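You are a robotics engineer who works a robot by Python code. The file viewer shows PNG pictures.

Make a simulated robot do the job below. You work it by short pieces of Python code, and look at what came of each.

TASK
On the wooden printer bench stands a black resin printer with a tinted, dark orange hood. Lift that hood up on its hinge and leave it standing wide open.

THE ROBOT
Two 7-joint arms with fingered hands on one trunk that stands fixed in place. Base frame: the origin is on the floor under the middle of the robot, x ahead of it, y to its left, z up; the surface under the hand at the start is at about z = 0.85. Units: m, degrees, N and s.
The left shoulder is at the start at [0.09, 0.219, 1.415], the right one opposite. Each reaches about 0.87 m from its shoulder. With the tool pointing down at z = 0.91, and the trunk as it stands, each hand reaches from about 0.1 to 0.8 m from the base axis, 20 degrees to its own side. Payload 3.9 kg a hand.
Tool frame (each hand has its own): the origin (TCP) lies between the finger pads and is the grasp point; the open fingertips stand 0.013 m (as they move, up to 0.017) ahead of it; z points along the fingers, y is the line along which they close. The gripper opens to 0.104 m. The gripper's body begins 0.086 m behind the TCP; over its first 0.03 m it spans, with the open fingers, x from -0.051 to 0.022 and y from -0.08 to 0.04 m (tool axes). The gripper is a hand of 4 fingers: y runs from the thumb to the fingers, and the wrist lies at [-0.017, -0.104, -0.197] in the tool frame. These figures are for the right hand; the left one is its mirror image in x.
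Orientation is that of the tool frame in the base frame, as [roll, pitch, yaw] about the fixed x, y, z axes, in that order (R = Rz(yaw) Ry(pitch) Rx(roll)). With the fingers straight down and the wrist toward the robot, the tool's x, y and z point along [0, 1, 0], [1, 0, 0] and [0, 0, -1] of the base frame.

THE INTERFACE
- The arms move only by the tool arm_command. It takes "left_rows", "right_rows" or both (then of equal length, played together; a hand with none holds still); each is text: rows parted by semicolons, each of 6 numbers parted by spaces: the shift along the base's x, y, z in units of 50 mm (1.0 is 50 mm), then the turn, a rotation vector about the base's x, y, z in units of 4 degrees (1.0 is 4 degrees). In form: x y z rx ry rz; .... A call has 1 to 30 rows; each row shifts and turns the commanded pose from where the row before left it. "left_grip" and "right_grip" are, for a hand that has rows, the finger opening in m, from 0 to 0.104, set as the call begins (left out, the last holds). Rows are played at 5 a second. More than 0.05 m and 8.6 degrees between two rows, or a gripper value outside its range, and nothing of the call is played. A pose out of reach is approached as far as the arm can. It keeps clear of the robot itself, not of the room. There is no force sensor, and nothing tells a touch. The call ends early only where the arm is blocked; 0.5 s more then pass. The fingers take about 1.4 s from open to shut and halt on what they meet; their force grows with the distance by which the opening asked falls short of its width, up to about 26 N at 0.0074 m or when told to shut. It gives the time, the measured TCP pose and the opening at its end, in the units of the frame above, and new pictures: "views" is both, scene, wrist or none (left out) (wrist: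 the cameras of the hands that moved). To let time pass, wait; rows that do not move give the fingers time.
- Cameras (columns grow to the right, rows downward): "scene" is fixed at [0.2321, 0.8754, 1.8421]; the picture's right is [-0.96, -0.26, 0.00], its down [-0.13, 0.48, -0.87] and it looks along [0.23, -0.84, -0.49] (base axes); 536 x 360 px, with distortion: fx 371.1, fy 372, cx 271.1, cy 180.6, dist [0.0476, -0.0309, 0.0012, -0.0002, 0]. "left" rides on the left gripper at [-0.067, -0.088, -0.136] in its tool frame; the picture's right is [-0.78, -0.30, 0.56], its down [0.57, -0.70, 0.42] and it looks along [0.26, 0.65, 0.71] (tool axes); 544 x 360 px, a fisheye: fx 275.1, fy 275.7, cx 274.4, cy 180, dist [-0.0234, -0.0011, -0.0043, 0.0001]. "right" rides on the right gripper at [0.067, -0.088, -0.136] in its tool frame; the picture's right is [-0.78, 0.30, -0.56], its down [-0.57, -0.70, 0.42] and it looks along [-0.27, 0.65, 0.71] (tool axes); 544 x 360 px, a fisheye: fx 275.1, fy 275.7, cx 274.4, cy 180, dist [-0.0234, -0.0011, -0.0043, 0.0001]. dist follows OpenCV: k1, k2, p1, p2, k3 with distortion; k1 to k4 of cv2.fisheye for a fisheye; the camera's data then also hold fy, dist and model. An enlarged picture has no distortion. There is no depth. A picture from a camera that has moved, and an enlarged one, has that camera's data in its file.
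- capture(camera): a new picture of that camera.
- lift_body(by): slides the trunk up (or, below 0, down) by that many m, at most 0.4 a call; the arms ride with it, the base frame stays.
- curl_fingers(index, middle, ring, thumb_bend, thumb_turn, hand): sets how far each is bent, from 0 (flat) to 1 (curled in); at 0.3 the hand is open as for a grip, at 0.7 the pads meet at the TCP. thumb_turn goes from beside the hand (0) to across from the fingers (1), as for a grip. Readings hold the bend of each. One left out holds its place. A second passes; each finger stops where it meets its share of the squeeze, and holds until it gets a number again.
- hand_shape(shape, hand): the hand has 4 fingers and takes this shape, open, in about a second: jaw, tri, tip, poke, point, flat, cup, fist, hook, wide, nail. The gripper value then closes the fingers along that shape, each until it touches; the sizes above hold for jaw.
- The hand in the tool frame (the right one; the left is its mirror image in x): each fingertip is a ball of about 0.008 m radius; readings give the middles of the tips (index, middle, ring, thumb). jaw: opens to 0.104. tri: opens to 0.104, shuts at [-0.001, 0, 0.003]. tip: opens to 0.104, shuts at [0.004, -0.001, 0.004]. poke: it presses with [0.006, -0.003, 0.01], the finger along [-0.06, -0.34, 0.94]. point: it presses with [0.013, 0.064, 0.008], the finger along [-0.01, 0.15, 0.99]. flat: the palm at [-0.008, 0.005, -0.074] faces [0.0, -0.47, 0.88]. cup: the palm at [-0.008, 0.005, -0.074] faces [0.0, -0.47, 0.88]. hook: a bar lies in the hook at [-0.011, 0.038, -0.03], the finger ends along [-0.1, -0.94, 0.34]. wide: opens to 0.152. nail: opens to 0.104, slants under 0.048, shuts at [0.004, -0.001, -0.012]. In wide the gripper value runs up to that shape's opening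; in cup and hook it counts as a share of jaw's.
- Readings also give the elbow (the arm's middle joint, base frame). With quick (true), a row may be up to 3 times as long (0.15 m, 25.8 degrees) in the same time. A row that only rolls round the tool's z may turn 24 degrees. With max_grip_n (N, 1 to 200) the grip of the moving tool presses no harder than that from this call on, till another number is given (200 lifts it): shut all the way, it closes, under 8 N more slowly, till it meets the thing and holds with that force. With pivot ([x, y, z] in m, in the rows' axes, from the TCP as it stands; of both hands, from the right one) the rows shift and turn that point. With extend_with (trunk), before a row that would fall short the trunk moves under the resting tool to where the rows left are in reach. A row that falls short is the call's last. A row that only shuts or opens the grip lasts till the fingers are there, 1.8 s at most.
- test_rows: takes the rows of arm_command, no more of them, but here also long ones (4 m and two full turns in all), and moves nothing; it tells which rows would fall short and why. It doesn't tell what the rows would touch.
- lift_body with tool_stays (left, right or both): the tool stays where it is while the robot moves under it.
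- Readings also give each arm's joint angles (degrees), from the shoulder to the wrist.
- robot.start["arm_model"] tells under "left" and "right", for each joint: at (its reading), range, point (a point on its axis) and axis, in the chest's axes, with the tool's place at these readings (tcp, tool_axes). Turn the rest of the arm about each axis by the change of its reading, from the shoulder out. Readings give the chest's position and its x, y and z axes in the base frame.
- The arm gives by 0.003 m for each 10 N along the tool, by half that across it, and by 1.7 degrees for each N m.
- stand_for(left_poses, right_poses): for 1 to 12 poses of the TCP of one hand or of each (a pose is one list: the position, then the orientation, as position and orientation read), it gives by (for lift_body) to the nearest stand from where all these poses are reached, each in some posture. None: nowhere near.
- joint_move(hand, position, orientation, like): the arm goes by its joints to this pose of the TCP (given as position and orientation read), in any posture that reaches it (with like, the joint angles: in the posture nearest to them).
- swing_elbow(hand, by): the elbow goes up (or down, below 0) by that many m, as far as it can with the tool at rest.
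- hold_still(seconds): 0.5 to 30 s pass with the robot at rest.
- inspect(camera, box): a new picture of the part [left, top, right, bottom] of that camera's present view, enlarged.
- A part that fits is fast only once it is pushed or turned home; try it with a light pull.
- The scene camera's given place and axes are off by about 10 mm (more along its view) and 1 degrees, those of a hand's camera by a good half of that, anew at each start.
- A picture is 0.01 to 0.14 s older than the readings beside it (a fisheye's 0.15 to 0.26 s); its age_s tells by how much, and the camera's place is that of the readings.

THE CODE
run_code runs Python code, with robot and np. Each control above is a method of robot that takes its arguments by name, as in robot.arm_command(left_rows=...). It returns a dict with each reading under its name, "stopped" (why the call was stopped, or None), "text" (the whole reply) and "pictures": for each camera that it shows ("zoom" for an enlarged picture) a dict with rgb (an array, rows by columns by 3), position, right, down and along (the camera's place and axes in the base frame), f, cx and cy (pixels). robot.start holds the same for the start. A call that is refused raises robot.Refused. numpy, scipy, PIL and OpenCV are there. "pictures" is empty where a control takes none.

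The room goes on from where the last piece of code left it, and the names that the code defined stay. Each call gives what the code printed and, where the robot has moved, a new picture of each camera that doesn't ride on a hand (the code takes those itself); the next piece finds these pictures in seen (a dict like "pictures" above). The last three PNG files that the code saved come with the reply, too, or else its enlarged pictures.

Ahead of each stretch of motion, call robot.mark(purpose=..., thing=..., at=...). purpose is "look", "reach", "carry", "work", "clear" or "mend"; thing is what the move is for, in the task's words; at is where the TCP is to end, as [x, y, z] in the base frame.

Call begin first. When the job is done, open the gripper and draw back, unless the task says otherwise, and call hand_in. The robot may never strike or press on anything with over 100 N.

Request:
begin()

```text
The code runs in /workdir/runs/start0.
clock: 0.0
left_position: [0.3711, 0.4272, 1.6347]
left_orientation: [179.9, 0.1, 90.0]
left_gripper_width: 0.1037
left_shape: jaw
left_bend: [0.3, 0.3, 0.3, 0.3, 0.98]
left_fingertips: [[-0.0124, 0.0584, 0.003], [0.0116, 0.0594, 0.0033], [0.0359, 0.0596, -0.0005], [0.0005, -0.0598, 0.0016]]
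left_joint angles: [72.0, 110.5, -9.8, 97.1, 110.7, -110.9, 23.3]
left_elbow: [0.0881, 0.4851, 1.5302]
right_position: [0.5834, 0.0182, 1.6798]
right_orientation: [180.0, 0.0, 90.0]
right_gripper_width: 0.1036
right_shape: jaw
right_bend: [0.3, 0.3, 0.3, 0.3, 0.98]
right_fingertips: [[0.0113, 0.0593, 0.0032], [-0.0112, 0.0599, 0.0038], [-0.0344, 0.0589, 0.0003], [0.0002, -0.0603, 0.0008]]
right_joint angles: [133.1, 28.0, -66.4, 45.2, 87.4, -102.9, 46.7]
right_elbow: [0.2891, -0.1773, 1.6416]
trunk travel left (down, up): [-0.854, 0.086]
chest position: [-0.0004, 0.001, 1.4019]
chest axes: [[1.0, 0.0, -0.0002], [0.0, 1.0, -0.0002], [0.0002, 0.0002, 1.0]]
at 0 s; pictures: scene
```

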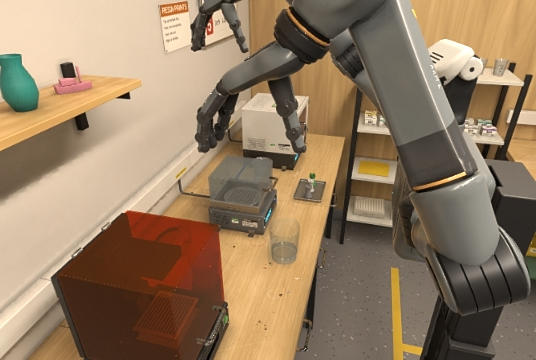

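```python
from PIL import Image
import json
print(robot.start.keys())
print(robot.start['arm_model'])
def save(p,name,s=2):
    im=Image.fromarray(p['rgb'].astype(np.uint8)); im=im.resize((im.width*s,im.height*s),Image.LANCZOS); im.save(name)
P={}
for c in ['scene','left','right']:
    r=robot.capture(camera=c)
    p=r['pictures'][c]; P[c]=p
    print(c,{k:v for k,v in p.items() if k!='rgb'})
    save(p,c+'.png')
```

```text
dict_keys(['stopped', 'text', 'clock', 'left_position', 'left_orientation', 'left_gripper_width', 'left_shape', 'left_bend', 'left_fingertips', 'left_joint angles', 'left_elbow', 'right_position', 'right_orientation', 'right_gripper_width', 'right_shape', 'right_bend', 'right_fingertips', 'right_joint angles', 'right_elbow', 'trunk travel left (down, up)', 'chest position', 'chest axes', 'pictures', 'arm_model'])
{'left': {'at': [72.03, 110.5, -9.83, 97.15, 110.69, -110.91, 23.25], 'range': [[-66.0, 170.0], [-23.0, 147.0], [-147.0, 147.0], [2.0, 144.0], [-164.0, 164.0], [-115.0, 115.0], [-172.0, 172.0]], 'point': [[0.0698, 0.1533, 0.0001], [0.0893, 0.2186, 0.0137], [0.0845, 0.3009, 0.0408], [0.0873, 0.4854, 0.1292], [0.1386, 0.4723, 0.2292], [0.2667, 0.4435, 0.4298], [0.2999, 0.4435, 0.3859]], 'axis': [[0.0, -0.9553, -0.2957], [0.3083, -0.2813, 0.9088], [0.0549, -0.9484, -0.3122], [0.8831, 0.192, -0.428], [-0.4691, 0.3682, -0.8027], [-0.3153, -0.9189, -0.2372], [-0.6032, 0.0011, 0.7976]], 'slides': [False, False, False, False, False, False, False], 'tcp': [0.3715, 0.4265, 0.2334], 'tool_axes': [[0.0005, 1.0, -0.0009], [1.0, -0.0005, 0.0017], [0.0017, -0.0009, -1.0]]}, 'right': {'at': [133.11, 28.05, -66.38, 45.19, 87.37, -102.88, 46.71], 'range': [[-66.0, 170.0], [-23.0, 147.0], [-147.0, 147.0], [2.0, 144.0], [-164.0, 164.0], [-115.0, 115.0], [-172.0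, 172.0]], 'point': [[0.0698, -0.1538, 0.0001], [0.0848, -0.2131, 0.0331], [0.147, -0.2115, 0.0935], [0.2877, -0.1786, 0.2384], [0.3496, -0.1215, 0.3138], [0.4781, 0.0005, 0.4754], [0.5112, 0.0005, 0.4314]], 'axis': [[0.0, -0.9554, 0.2954], [0.6835, -0.2156, -0.6974], [0.7169, 0.0182, 0.697], [-0.6814, -0.1936, 0.7059], [0.4004, 0.7088, 0.5808], [0.5808, -0.6866, 0.4374], [0.6017, 0.0003, -0.7987]], 'slides': [False, False, False, False, False, False, False], 'tcp': [0.5826, 0.0174, 0.2788], 'tool_axes': [[0.0008, 1.0, 0.0009], [1.0, -0.0008, -0.0001], [-0.0001, 0.0009, -1.0]]}}
scene {'position': array([0.2321, 0.8754, 1.8421]), 'right': array([-0.9649, -0.2628,  0.    ]), 'down': array([-0.1296,  0.4759, -0.8699]), 'along': array([ 0.2286, -0.8393, -0.4932]), 'f': 371.1, 'cx': 271.1, 'cy': 180.6, 'fy': 372.0, 'dist': array([ 0.0476, -0.0309,  0.0012, -0.0002,  0.    ]), 'model': 'radial', 'age_s': 0.082}
left {'position': array([0.2834, 0.3598, 1.7706]), 'right': array([-0.2967, -0.7762, -0.5564]), 'down': array([-0.6998,  0.5732, -0.4263]), 'along': array([ 0.6497,  0.2629, -0.7132]), 'f': 275.1, 'cx': 274.4, 'cy': 180.0, 'fy': 275.7, 'dist': array([-0.0234, -0.0011, -0.0043,  0.0001]), 'model': 'fisheye', 'age_s': 0.247}
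right {'position': array([0.4933, 0.0856, 1.8174]), 'right': array([ 0.2956, -0.776 ,  0.5572]), 'down': array([-0.7019, -0.5721, -0.4243]), 'along': array([ 0.648 , -0.2656, -0.7138]), 'f': 275.1, 'cx': 274.4, 'cy': 180.0, 'fy': 275.7, 'dist': array([-0.0234, -0.0011, -0.0043,  0.0001]), 'model': 'fisheye', 'age_s': 0.177}
at 0 s; pictures: scene.png, left.png, right.png
```

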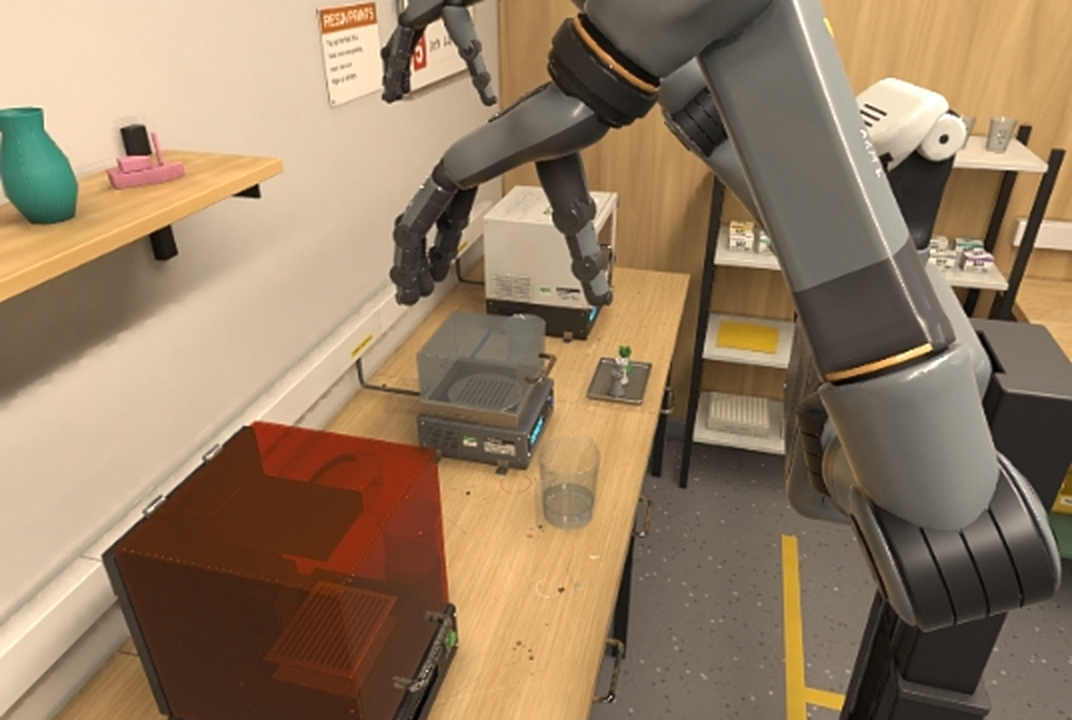

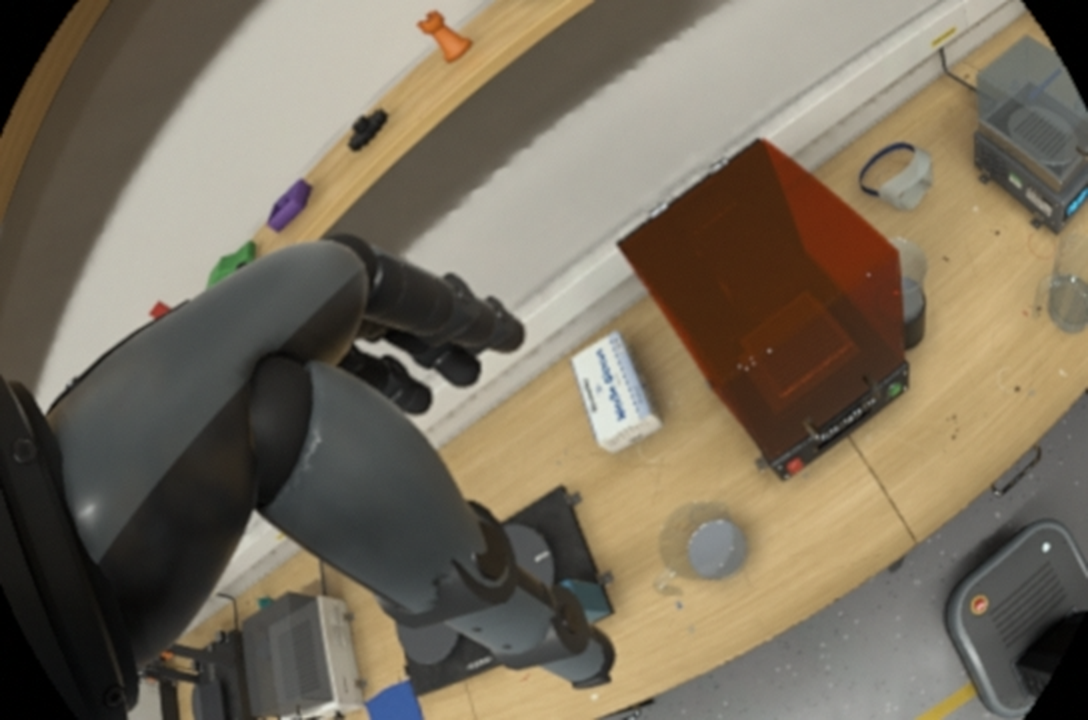

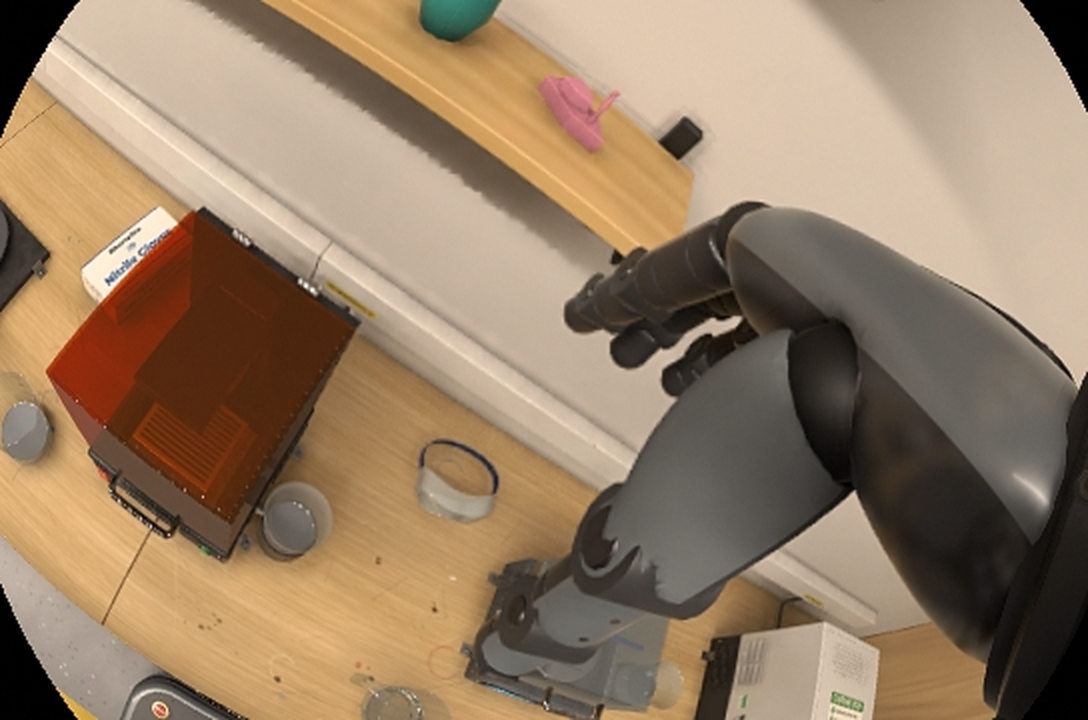

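```python
Z={}
def zoom(cam,box,name,s=1):
    r=robot.inspect(camera=cam,box=box)
    p=r['pictures']['zoom']; Z[name]=p
    print(name,p['rgb'].shape,{k:v for k,v in p.items() if k!='rgb'})
    save(p,name+'.png',s)
    return p
zoom('scene',[30,195,270,360],'zs',2)
zoom('left',[290,55,480,255],'zl',2)
zoom('right',[10,90,200,290],'zr',2)
```

```text
zs (357, 536, 3) {'position': array([0.2321, 0.8754, 1.8421]), 'right': array([-0.9649, -0.2628,  0.    ]), 'down': array([-0.1296,  0.4759, -0.8699]), 'along': array([ 0.2286, -0.8393, -0.4932]), 'f': 813.3, 'cx': 529.4, 'cy': -30.7, 'age_s': 0.082}
zl (544, 544, 3) {'position': array([0.2834, 0.3598, 1.7706]), 'right': array([-0.2967, -0.7762, -0.5564]), 'down': array([-0.6998,  0.5732, -0.4263]), 'along': array([ 0.6497,  0.2629, -0.7132]), 'f': 540.8, 'cx': -31.0, 'cy': 349.1, 'age_s': 0.247}
zr (544, 544, 3) {'position': array([0.4933, 0.0856, 1.8174]), 'right': array([ 0.2956, -0.776 ,  0.5572]), 'down': array([-0.7019, -0.5721, -0.4243]), 'along': array([ 0.648 , -0.2656, -0.7138]), 'f': 376.5, 'cx': 648.4, 'cy': 242.6, 'age_s': 0.177}
at 0 s; pictures: zs.png, zl.png, zr.png
```

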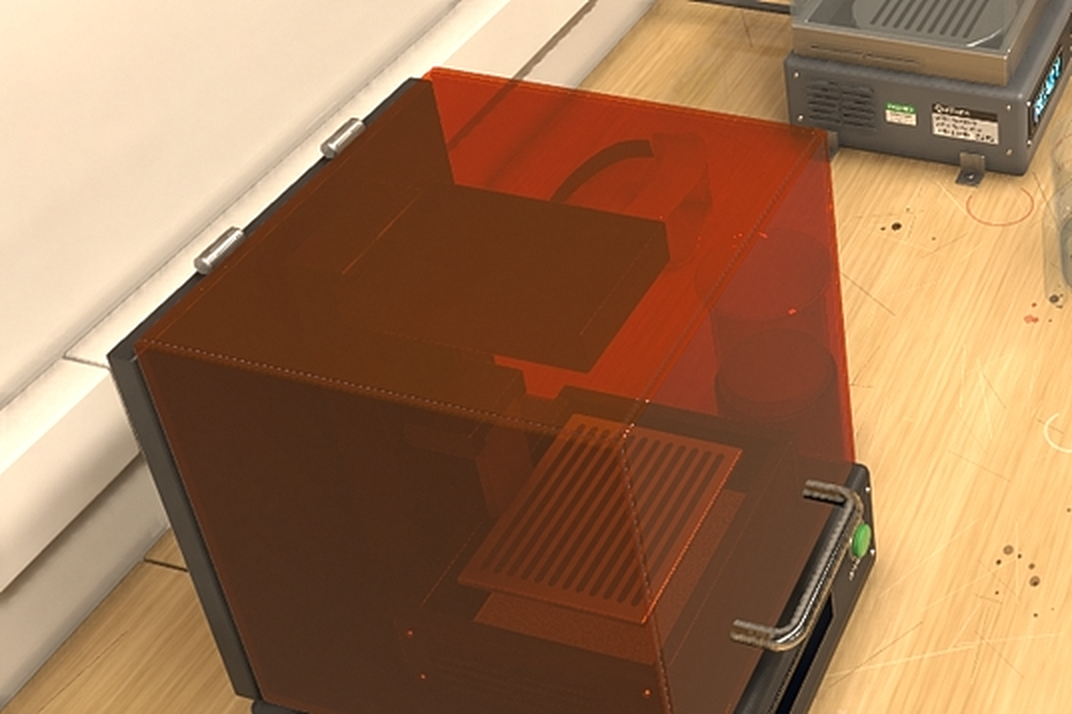

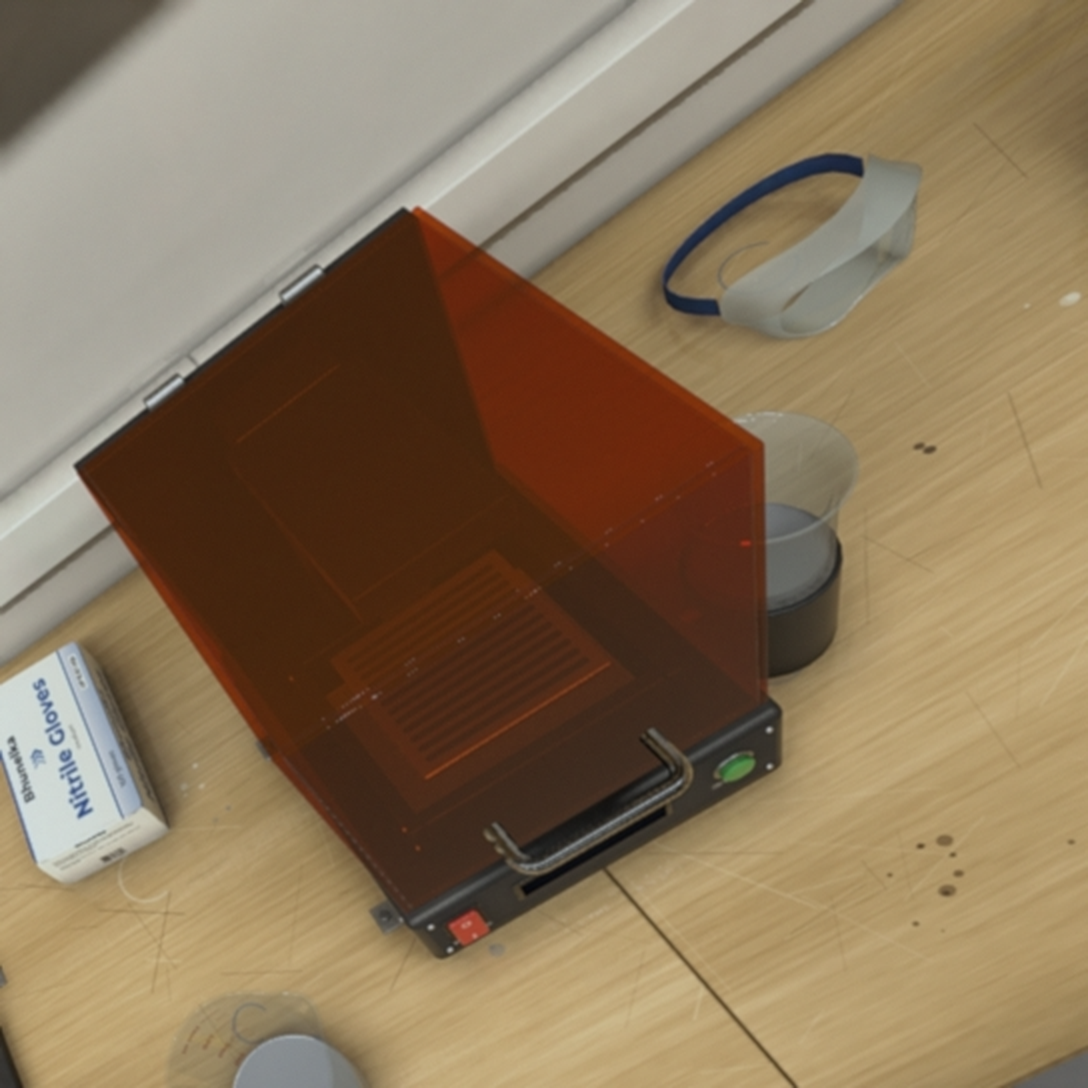

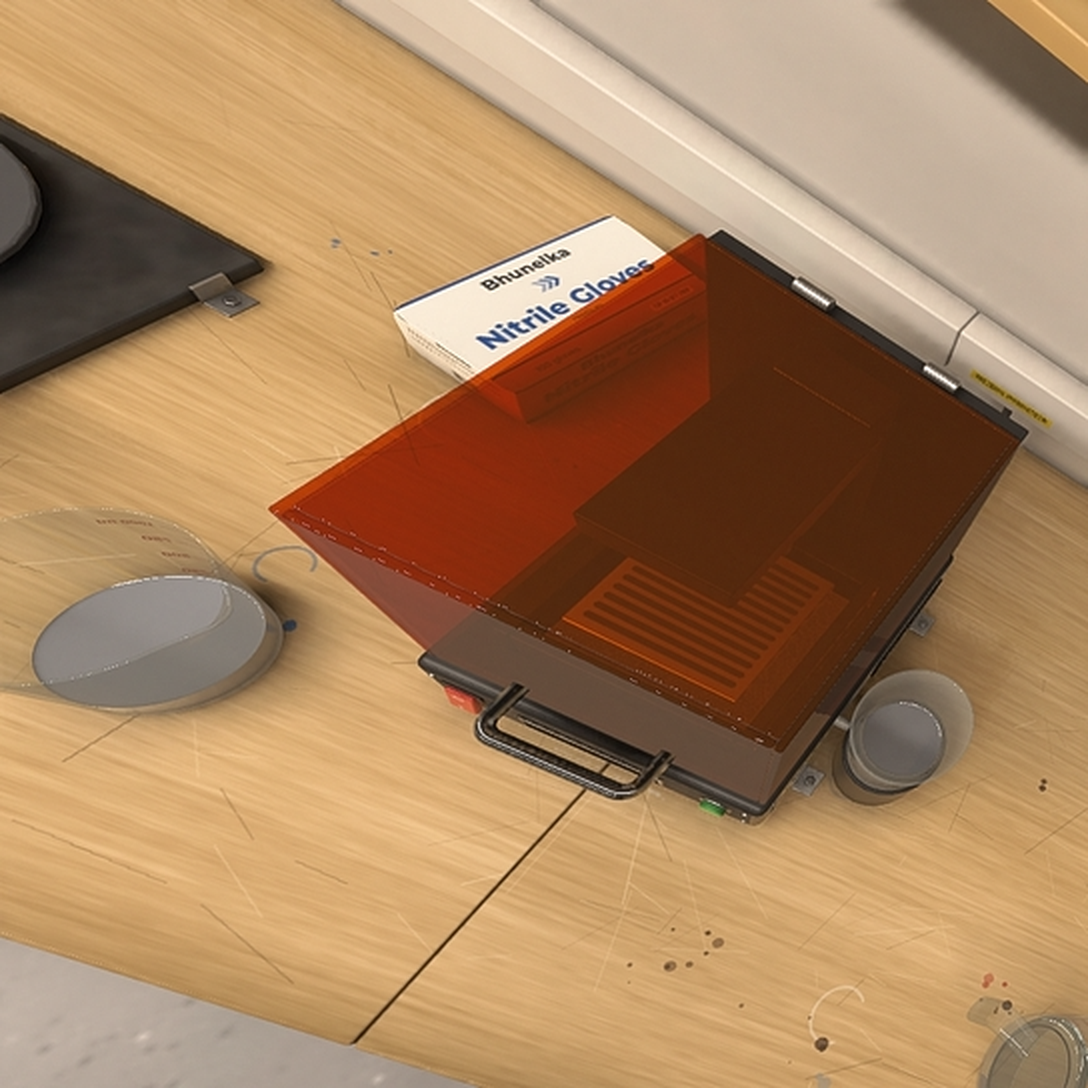

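```python
import cv2
np.set_printoptions(precision=4,suppress=True)
def ray(p,u,v,s=2):
    u=(u+0.5)/s-0.5; v=(v+0.5)/s-0.5
    if 'dist' in p and p.get('dist') is not None:
        K=np.array([[p['f'],0,p['cx']],[0,p['fy'],p['cy']],[0,0,1.]])
        pt=np.array([[[u,v]]],float)
        if p['model']=='fisheye': xy=cv2.fisheye.undistortPoints(pt,K,np.array(p['dist'],float)).ravel()
        else: xy=cv2.undistortPoints(pt,K,np.array(p['dist'],float)).ravel()
    else: xy=[(u-p['cx'])/p['f'],(v-p['cy'])/p['f']]
    d=xy[0]*np.array(p['right'])+xy[1]*np.array(p['down'])+np.array(p['along'])
    return np.array(p['position']),d/np.linalg.norm(d)
def tri(rays):
    A=np.zeros((3,3));b=np.zeros(3)
    for o,d in rays:
        M=np.eye(3)-np.outer(d,d);A+=M;b+=M@o
    x=np.linalg.solve(A,b)
    return x,[round(float(np.linalg.norm(np.cross(x-o,d)))*1000,1) for o,d in rays]
def proj(p,X,s=2):
    X=np.atleast_2d(X)-p['position']
    c=np.stack([X@p['right'],X@p['down'],X@p['along']],1)
    if 'dist' in p and p.get('dist') is not None:
        K=np.array([[p['f'],0,p['cx']],[0,p['fy'],p['cy']],[0,0,1.]])
        if p['model']=='fisheye': uv=cv2.fisheye.projectPoints(c[None].astype(float),np.zeros(3),np.zeros(3),K,np.array(p['dist'],float))[0][0]
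        else: uv=cv2.projectPoints(c.astype(float),np.zeros(3),np.zeros(3),K,np.array(p['dist'],float))[0][:,0]
    else: uv=np.stack([c[:,0]/c[:,2]*p['f']+p['cx'],c[:,1]/c[:,2]*p['f']+p['cy']],1)
    return (uv+0.5)*s-0.5
F={'hingeL':[(218,250),(164,391),(813,293)],
'hingeR':[(342,138),(302,285),(941,377)],
'tfl':[(625,432),(272,762),(269,509)],
'tfr':[(826,130),(765,441),(778,750)],
'trl':[(136,344),(80,470),(702,234)],
'trr':[(432,67),(417,207),(1022,445)],
'attL':[(735,630),(492,830),(520,689)],
'attR':[(808,489),(649,735),(665,757)],
'cornL':[(787,640),(526,866),(484,731)],
'cornR':[(855,503),(683,778),(627,791)],
'green':[(861,540),(737,767),(712,807)],
'red':[None,(468,927),(461,699)],
'spot':[(1034,581),(947,890),(670,966)],
'spot2':[(1008,550),(945,840),(718,943)],
'spot3':[(897,227),(929,450),(1043,788)],
}
T={}
for k,v in F.items():
    rs=[ray(Z[n],*uv) for n,uv in zip(['zs','zl','zr'],v) if uv]
    T[k],e=tri(rs); print(k,T[k],e, tri(rs[-2:])[0])
```

```text
hingeL [0.8766 0.3137 1.2374] [0.2, 0.7, 0.6] [0.8759 0.3135 1.2383]
hingeR [0.879 0.202 1.235] [0.6, 1.0, 1.5] [0.8803 0.2021 1.2338]
tfl [0.5803 0.3876 1.2481] [2.7, 5.0, 4.6] [0.5827 0.3908 1.2384]
tfr [0.5871 0.1187 1.2375] [2.1, 1.0, 2.1] [0.5865 0.1184 1.2359]
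trl [0.8618 0.3913 1.2413] [0.2, 1.2, 1.0] [0.8609 0.3909 1.2423]
trr [0.8704 0.1187 1.2341] [1.1, 1.9, 1.2] [0.874  0.1183 1.2293]
attL [0.5845 0.3093 1.0051] [2.5, 3.3, 3.8] [0.5852 0.3103 0.9972]
attR [0.5852 0.1976 1.0045] [1.9, 2.6, 3.4] [0.5854 0.1976 0.9997]
cornL [0.5526 0.306  1.0029] [2.6, 4.2, 5.0] [0.553  0.307  0.9945]
cornR [0.5524 0.2011 1.0042] [1.6, 2.9, 1.7] [0.5538 0.2013 0.9946]
green [0.5745 0.1513 0.9059] [1.3, 2.7, 1.5] [0.5764 0.151  0.8958]
red [0.5713 0.3618 0.8979] [1.9, 1.9] [0.5713 0.3618 0.8979]
spot [0.4624 0.0989 0.836 ] [1.9, 3.9, 2.5] [0.4631 0.0976 0.8211]
spot2 [0.4894 0.0766 0.8353] [1.8, 3.6, 2.2] [0.4904 0.0751 0.8211]
spot3 [ 0.67   -0.0854  0.9718] [37.0, 29.9, 34.2] [ 0.7421 -0.1329  0.8141]
at 0 s; pictures: none, as the robot has not moved
```

```python
zoom('scene',[180,290,250,360],'hs',2)
zoom('left',[385,180,460,245],'hl',2)
zoom('right',[40,220,110,285],'hr',2)
```

```text
hs (357, 536, 3) {'position': array([0.2321, 0.8754, 1.8421]), 'right': array([-0.9649, -0.2628,  0.    ]), 'down': array([-0.1296,  0.4759, -0.8699]), 'along': array([ 0.2286, -0.8393, -0.4932]), 'f': 1930.0, 'cx': 557.3, 'cy': -563.5, 'age_s': 0.082}
hl (544, 544, 3) {'position': array([0.2834, 0.3598, 1.7706]), 'right': array([-0.2967, -0.7762, -0.5564]), 'down': array([-0.6998,  0.5732, -0.4263]), 'along': array([ 0.6497,  0.2629, -0.7132]), 'f': 1331.9, 'cx': -568.9, 'cy': 77.4, 'age_s': 0.247}
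hr (544, 544, 3) {'position': array([0.4933, 0.0856, 1.8174]), 'right': array([ 0.2956, -0.776 ,  0.5572]), 'down': array([-0.7019, -0.5721, -0.4243]), 'along': array([ 0.648 , -0.2656, -0.7138]), 'f': 901.6, 'cx': 1170.4, 'cy': -65.9, 'age_s': 0.177}
at 0 s; pictures: hs.png, hl.png, hr.png
```

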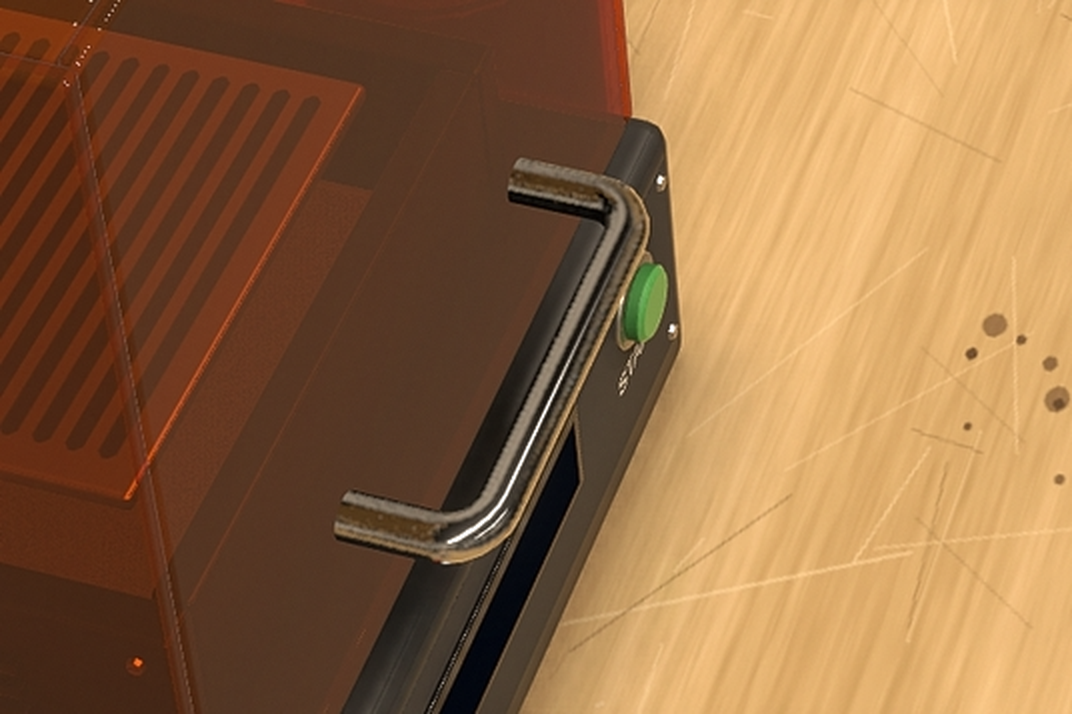

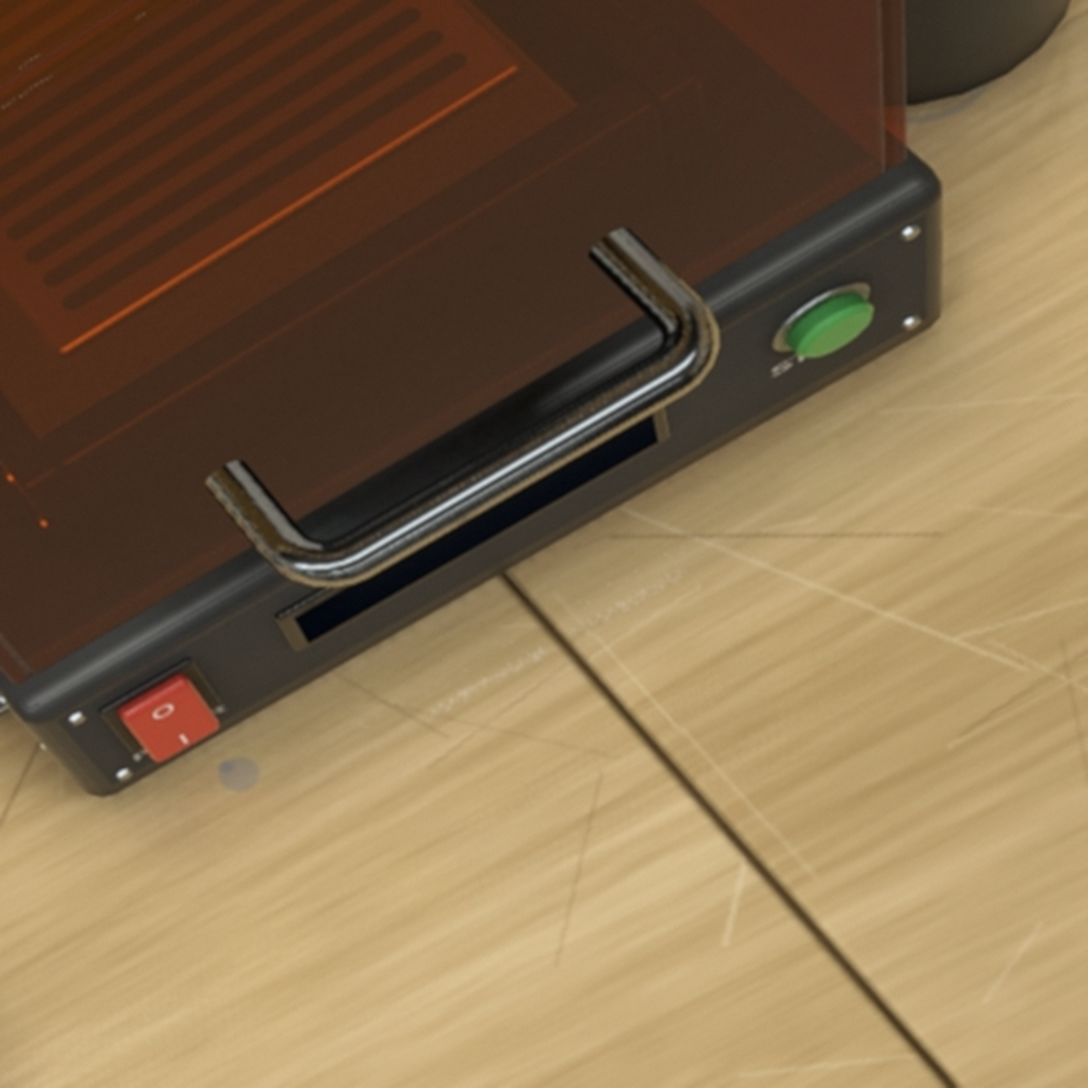

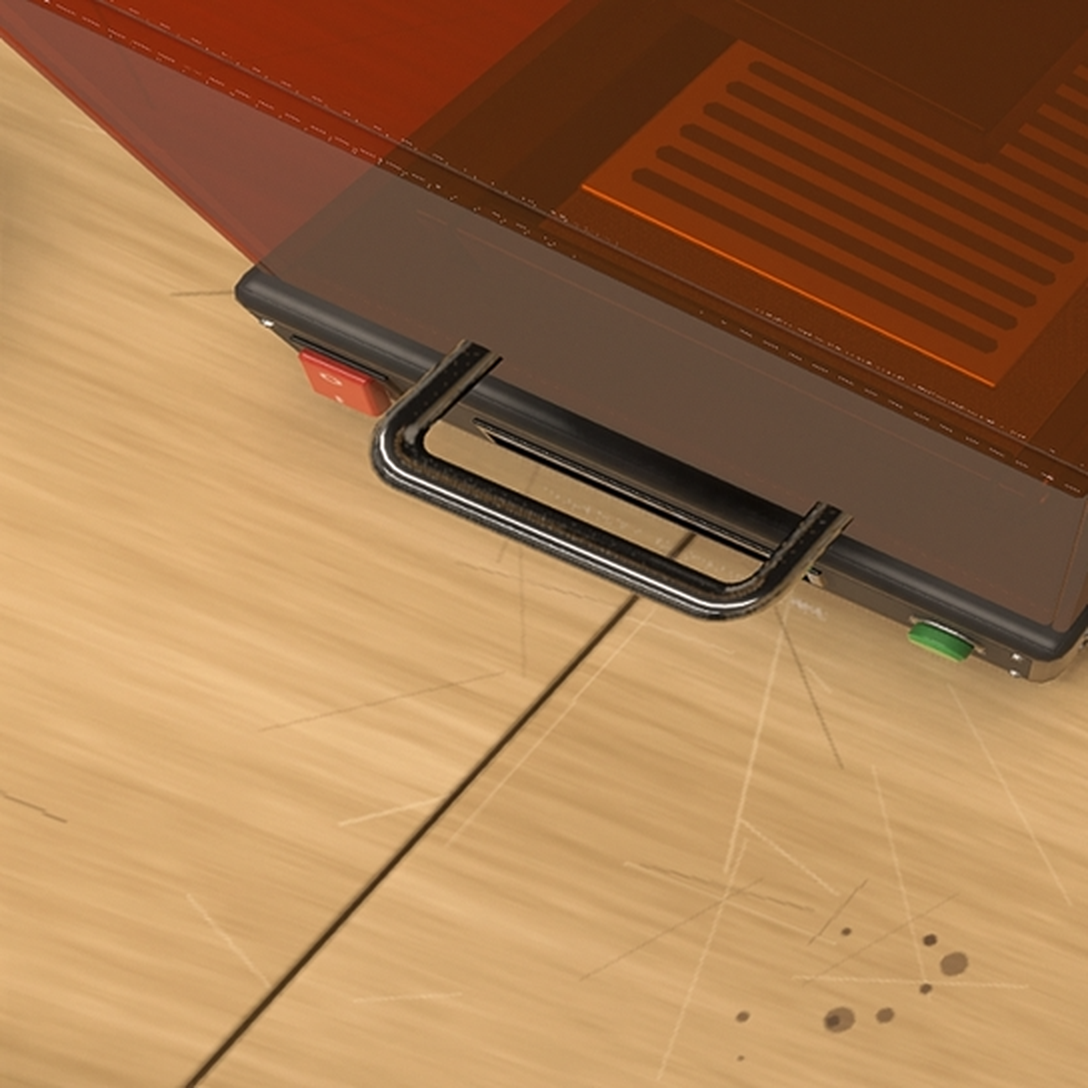

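```python
zoom('scene',[0,30,190,160],'ss',2)
zoom('left',[90,0,330,160],'sl',2)
zoom('right',[150,0,370,150],'sr',2)
```

```text
ss (357, 536, 3) {'position': array([0.2321, 0.8754, 1.8421]), 'right': array([-0.9649, -0.2628,  0.    ]), 'down': array([-0.1296,  0.4759, -0.8699]), 'along': array([ 0.2286, -0.8393, -0.4932]), 'f': 1030.3, 'cx': 745.2, 'cy': 414.0, 'age_s': 0.082}
sl (544, 544, 3) {'position': array([0.2834, 0.3598, 1.7706]), 'right': array([-0.2967, -0.7762, -0.5564]), 'down': array([-0.6998,  0.5732, -0.4263]), 'along': array([ 0.6497,  0.2629, -0.7132]), 'f': 428.5, 'cx': 438.8, 'cy': 501.3, 'age_s': 0.247}
sr (544, 544, 3) {'position': array([0.4933, 0.0856, 1.8174]), 'right': array([ 0.2956, -0.776 ,  0.5572]), 'down': array([-0.7019, -0.5721, -0.4243]), 'along': array([ 0.648 , -0.2656, -0.7138]), 'f': 526.3, 'cx': 313.2, 'cy': 526.7, 'age_s': 0.177}
at 0 s; pictures: ss.png, sl.png, sr.png
```

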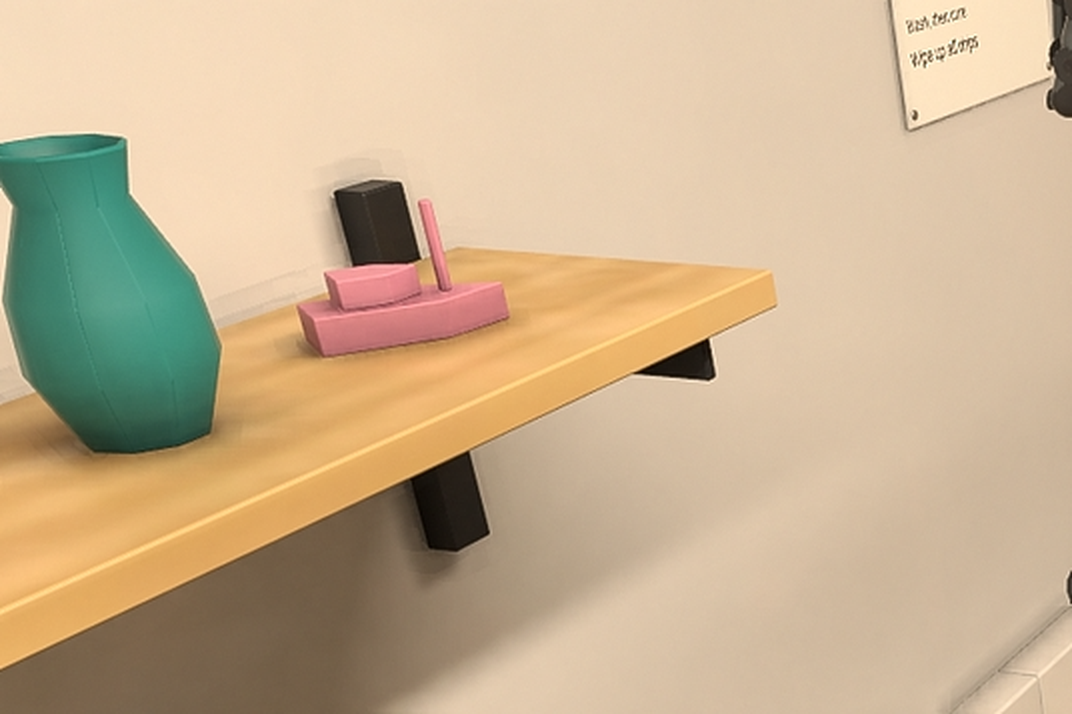

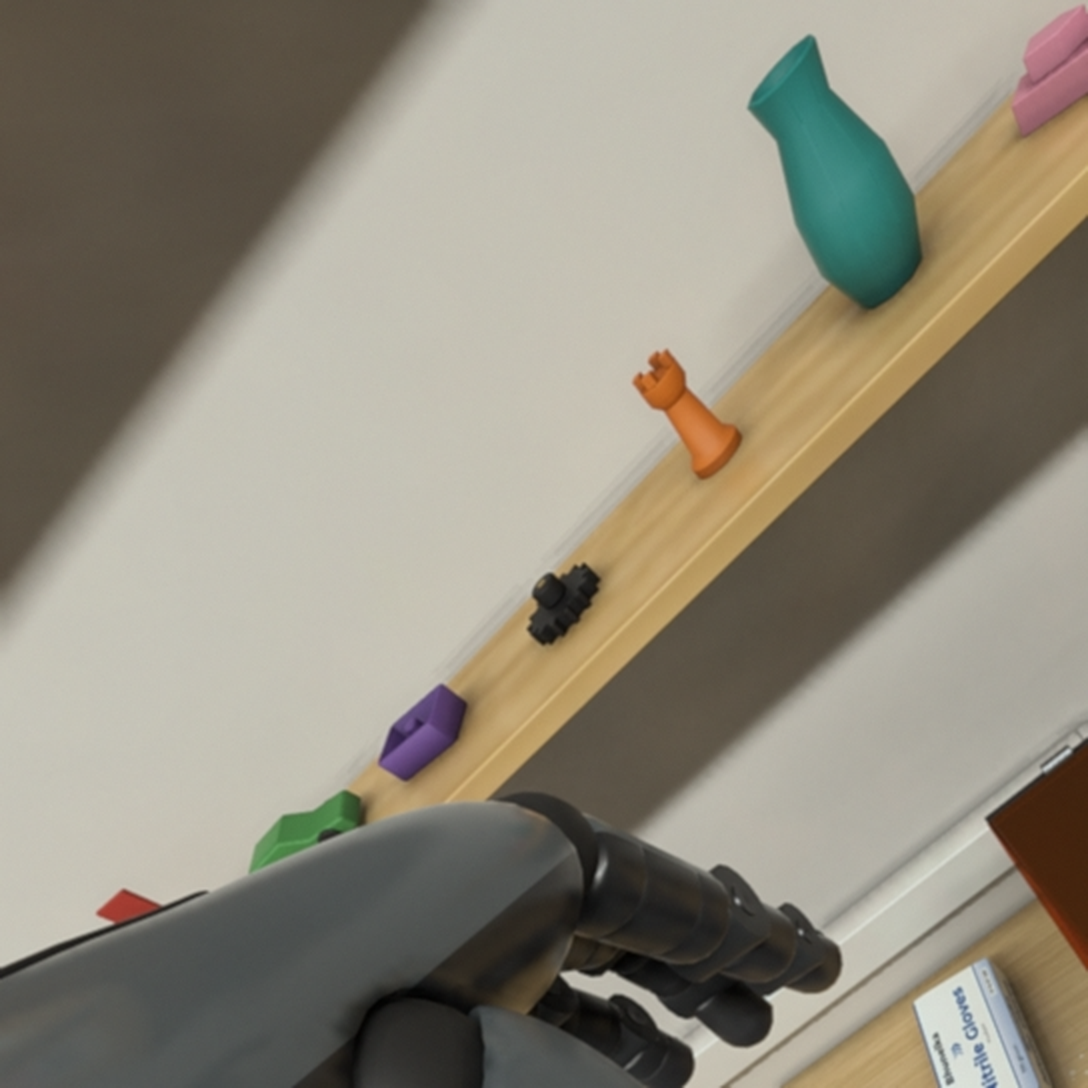

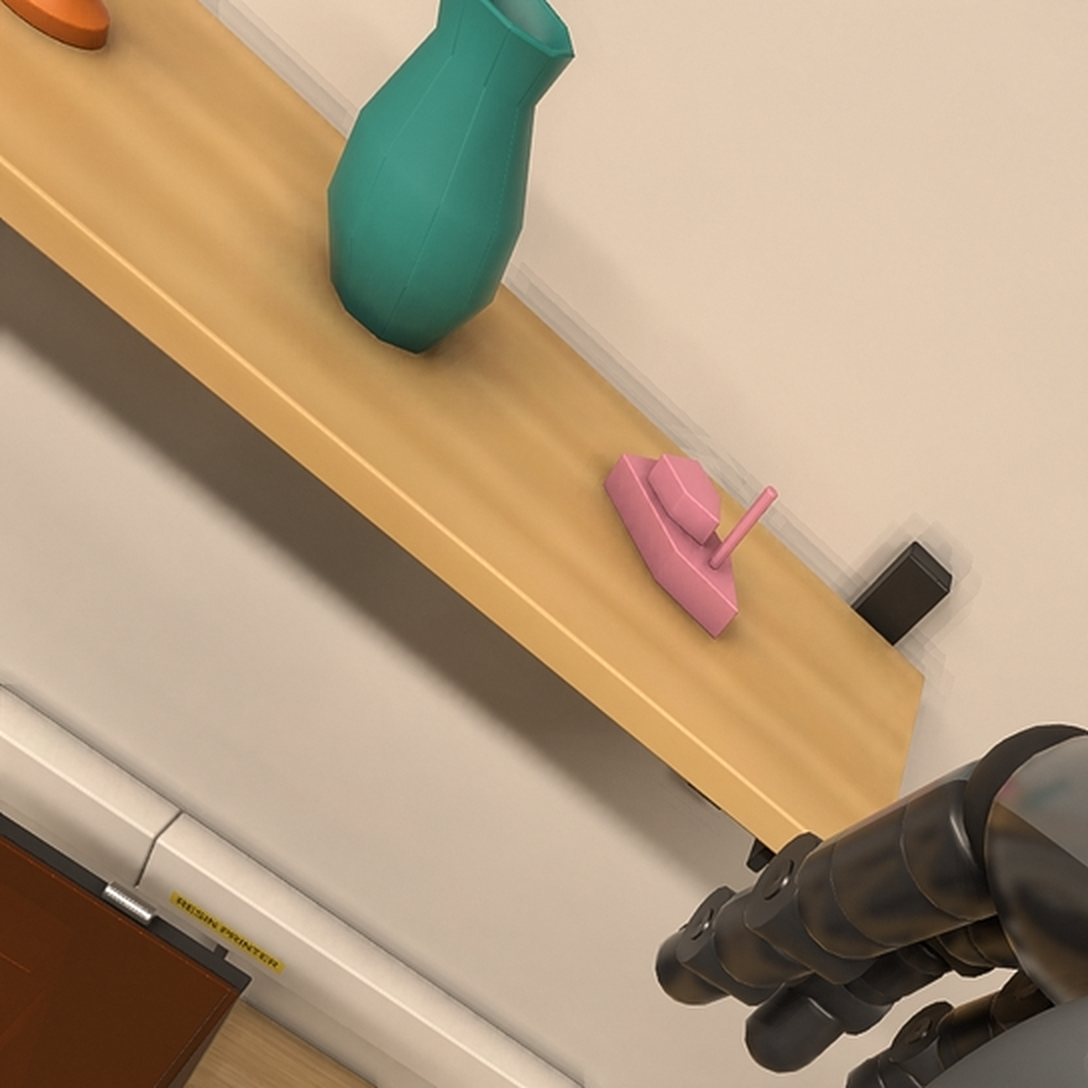

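```python
from scipy.optimize import least_squares
from scipy.spatial.transform import Rotation as Rot
obs={}
for k,v in F.items():
    if k in('spot3','cornL','cornR','attL','attR','green','red','spot','spot2','tfl','trr'): continue
    obs[k]=[(n,uv,1.5) for n,uv in zip(['zs','zl','zr'],v) if uv]
obs['attL']=[('hs',(342,516),3),('hl',(225,471),3),('hr',(482,351),3)]
obs['attR']=[('hs',(514,181),3),('hl',(608,239),3),('hr',(835,512),3)]
obs['green']=[('hs',(653,304),3),('hl',(838,331),3),('hr',(939,649),4)]
obs['screwRT']=[('hs',(661,181),1.5),('hl',(910,232),1.5),('hr',(1017,657),1.5)]
obs['screwRB']=[('hs',(673,330),1.5),('hl',(910,322),1.5),('hr',(1014,672),1.5)]
obs['screwLT']=[('hl',(77,718),1.5),('hr',(268,323),1.5)]
obs['spot']=[('hs',(1057,399),1.5),('zl',(947,890),1),('hr',(839,1020),1.5)]
obs['spot2']=[('hs',(994,325),1.5),('zl',(945,840),1),('hr',(954,964),1.5)]
obs['spot4']=[('hs',(971,353),1.5),('zl',(920,846),1),('hr',(930,940),1.5)]
obs['platL']=[('hs',(128,498),3),('hl',(63,351),3),('hr',(582,187),3)]
obs['platR']=[('hs',(363,88),3),('hl',(517,68),3),('hr',(995,386),3)]
obs['mast']=[('ss',(425,201),2),('sr',(772,491),2)]
obs['shelfback']=[('ss',(459,247),3),('sr',(924,679),3)]
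obs['boatT']=[('ss',(311,317),3),('sr',(604,485),30),('sl',(1013,108),3)]
del obs['boatT']
obs['vaseTop']=[('ss',(60,147),6),('sl',(783,72),4)]
camof=lambda n:{'s':0,'l':1,'r':2}[n[1]]
names=list(obs)
X0=np.array([tri([ray(Z[n],*uv) for n,uv,_ in obs[k]])[0] for k in names])
def corr(p,c):
    q=dict(p);R=Rot.from_rotvec(c[3:]).as_matrix()
    q['position']=p['position']+c[:3]
    for a in('right','down','along'):q[a]=R@p[a]
    return q
def res(x):
    C=x[:18].reshape(3,6);X=x[18:].reshape(-1,3);r=[]
    for i,k in enumerate(names):
        for n,uv,sg in obs[k]:
            r+=list((proj(corr(Z[n],C[camof(n)]),X[i])[0]-uv)/sg)
    r+=list(C[0,:3]/0.007)+list(C[0,3:]/np.radians(.6))
    for j in(1,2): r+=list(C[j,:3]/0.004)+list(C[j,3:]/np.radians(.35))
    i=names.index
    r+=[(X[i('hingeL'),2]-X[i('hingeR'),2])/0.0005,(X[i('attL'),2]-X[i('attR'),2])/0.0005,(X[i('spot'),2]-0.85)/0.01]
    return np.array(r)
s=least_squares(res,np.r_[np.zeros(18),X0.ravel()],loss='soft_l1')
C=s.x[:18].reshape(3,6);X=dict(zip(names,s.x[18:].reshape(-1,3)))
print(s.cost,C[:,:3],np.degrees(C[:,3:]))
for k in names:print(k,X[k])
ZC={n:corr(Z[n],C[camof(n)]) for n in Z}
def onz(p,uv,z,ax=2):
    o,d=ray(p,*uv);return o+d*(z-o[ax])/d[ax]
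zs=X['shelfback'][2]
for n,uv in [('ss',(771,270)),('ss',(0,612)),('sr',(0,158)),('sr',(780,830)),('sl',(445,800)),('sl',(1087,180))]:print(n,onz(ZC[n],uv,zs))
zh=X['attL'][2]
for n,uv in [('hs',(510,480)),('hs',(610,260)),('hl',(380,555)),('hl',(660,393)),('hr',(440,483)),('hr',(690,596))]:print(n,onz(ZC[n],uv,zh))
```

```text
8.109942569700786 [[-0.007  -0.0009 -0.0004]
 [-0.0013 -0.0008  0.002 ]
 [ 0.0042  0.0011 -0.002 ]] [[-0.2314 -0.4028  0.0707]
 [-0.2649 -0.1942  0.0332]
 [ 0.222   0.3189 -0.6374]]
hingeL [0.8756 0.3102 1.2424]
hingeR [0.8757 0.1998 1.2423]
tfr [0.5849 0.119  1.246 ]
trl [0.8617 0.3875 1.2454]
attL [0.5853 0.3078 1.0135]
attR [0.5862 0.1972 1.0135]
green [0.5704 0.1506 0.9162]
screwRT [0.576  0.1255 0.9392]
screwRB [0.5767 0.1255 0.8745]
screwLT [0.5747 0.3791 0.9381]
spot [0.4613 0.1012 0.8512]
spot2 [0.488  0.0793 0.8511]
spot4 [0.4918 0.0918 0.8514]
platL [0.6365 0.3216 1.0201]
platR [0.6374 0.1835 1.0203]
mast [0.9712 0.0524 1.6292]
shelfback [ 1.0829 -0.0873  1.5684]
vaseTop [0.9755 0.2276 1.6855]
ss [ 0.8858 -0.085   1.5684]
ss [0.8825 0.3873 1.5684]
sr [0.8827 0.3288 1.5684]
sr [ 0.8733 -0.0322  1.5684]
sl [0.8796 0.6795 1.5684]
sl [0.872  0.1335 1.5684]
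hs [0.5491 0.2873 1.0135]
hs [0.5506 0.216  1.0135]
hl [0.5457 0.2908 1.0135]
hl [0.546  0.2141 1.0135]
hr [0.5492 0.2878 1.0135]
hr [0.5485 0.2125 1.0135]
at 0 s; pictures: none, as the robot has not moved
```

```python
# other things on the bench
for nm,a,b in [('jug resin',(717,548),(27,432)),('cup',(905,300),(289,525))]:
    print(nm,tri([ray(P['left'],*a),ray(P['right'],*b)]))
print('bench edge',onz(ZC['zr'],(356,1043),0.85),onz(ZC['zr'],(0,937),0.85))
H=np.array([0.8756,0.255,1.2424]); B0=np.array([0.548,0.2525,1.0135])
def Rp(p):
    p=np.radians(p); z=np.array([np.cos(p),0,-np.sin(p)]); y=np.array([np.sin(p),0,np.cos(p)])
    return np.stack([np.cross(y,z),y,z],1)
def bar(th): return H+Rot.from_rotvec([0,np.radians(th),0]).apply(B0-H)
GB=np.array([0.011,0,-0.006])
def pose(th,p): R=Rp(p); return bar(th)-R@GB,R
def rows(poses,p0,R0):
    out=[]
    for p,R in poses:
        d=(p-p0)/0.05; r=np.degrees(Rot.from_matrix(R@R0.T).as_rotvec())/4
        out.append(' '.join('%.4f'%v for v in np.r_[d,r])); p0,R0=p,R
    return '; '.join(out)
def cur(r,h='left'): return np.array(r[h+'_position']),Rot.from_euler('xyz',r[h+'_orientation'],degrees=True).as_matrix()
p0,R0=cur(robot.start)
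print(R0,Rp(90))
pg,Rg=pose(0,12)
pre=pg-Rg[:,2]*0.06
for pend in (60,75,85):
    ps=[(p0+(pre-p0)*t,Rp(90+(12-90)*t)) for t in (.25,.5,.75,1)]+[(pg,Rg)]+[pose(th,12+(pend-12)*th/105) for th in np.linspace(7,105,15)]
    r=robot.test_rows(left_rows=rows(ps,p0,R0)); print(pend,r['text'])
print([ (th,bar(th)) for th in (0,35,60,90,105)])
```

```text
jug resin (array([0.5336, 0.5445, 0.8612]), [4.8, 4.8])
cup (array([0.6814, 0.049 , 0.9384]), [5.8, 5.8])
bench edge [0.3588 0.2496 0.85  ] [0.3547 0.4576 0.85  ]
[[ 0.      1.      0.0017]
 [ 1.      0.     -0.0017]
 [-0.0017  0.0017 -1.    ]] [[-0.  1.  0.]
 [ 1.  0.  0.]
 [ 0.  0. -1.]]
60 left hand would fall short: row 2, 3, 4, 5, 6, 7, 8, 9, 10, 11, 12, 13, 14, 15, 20 (row 2: joint 4 at its end (1 is at the shoulder); short by 0.14 m and 17.0 degrees; another posture of the arm reaches the last pose; with extend_with the robot looks for a place from which the rows are in reach)
left fingertips at the last pose, as now bent (base frame): [[0.796, 0.229, 1.639], [0.797, 0.252, 1.639], [0.795, 0.276, 1.642], [0.692, 0.241, 1.581]]
75 left hand would fall short: row 2, 3, 4, 5, 6, 7, 8, 9, 10, 11, 12, 13, 14, 19, 20 (row 2: joint 4 at its end (1 is at the shoulder); short by 0.14 m and 17.0 degrees; another posture of the arm reaches the last pose; with extend_with the robot looks for a place from which the rows are in reach)
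left fingertips at the last pose, as now bent (base frame): [[0.799, 0.229, 1.624], [0.801, 0.252, 1.623], [0.8, 0.276, 1.627], [0.684, 0.241, 1.595]]
85 left hand would fall short: row 2, 3, 4, 5, 6, 7, 8, 9, 10, 11, 12, 13, 14, 19, 20 (row 2: joint 4 at its end (1 is at the shoulder); short by 0.14 m and 17.0 degrees; the last pose is in reach with the trunk moved by 0.05 m; with extend_with the robot looks for a place from which the rows are in reach)
left fingertips at the last pose, as now bent (base frame): [[0.8, 0.229, 1.614], [0.801, 0.252, 1.613], [0.8, 0.276, 1.617], [0.681, 0.241, 1.605]]
[(0, array([0.548 , 0.2525, 1.0135])), (35, array([0.476 , 0.2525, 1.2428])), (60, array([0.5136, 0.2525, 1.4117])), (90, array([0.6467, 0.2525, 1.57  ])), (105, array([0.7393, 0.2525, 1.6181]))]
at 0 s; pictures: scene
```

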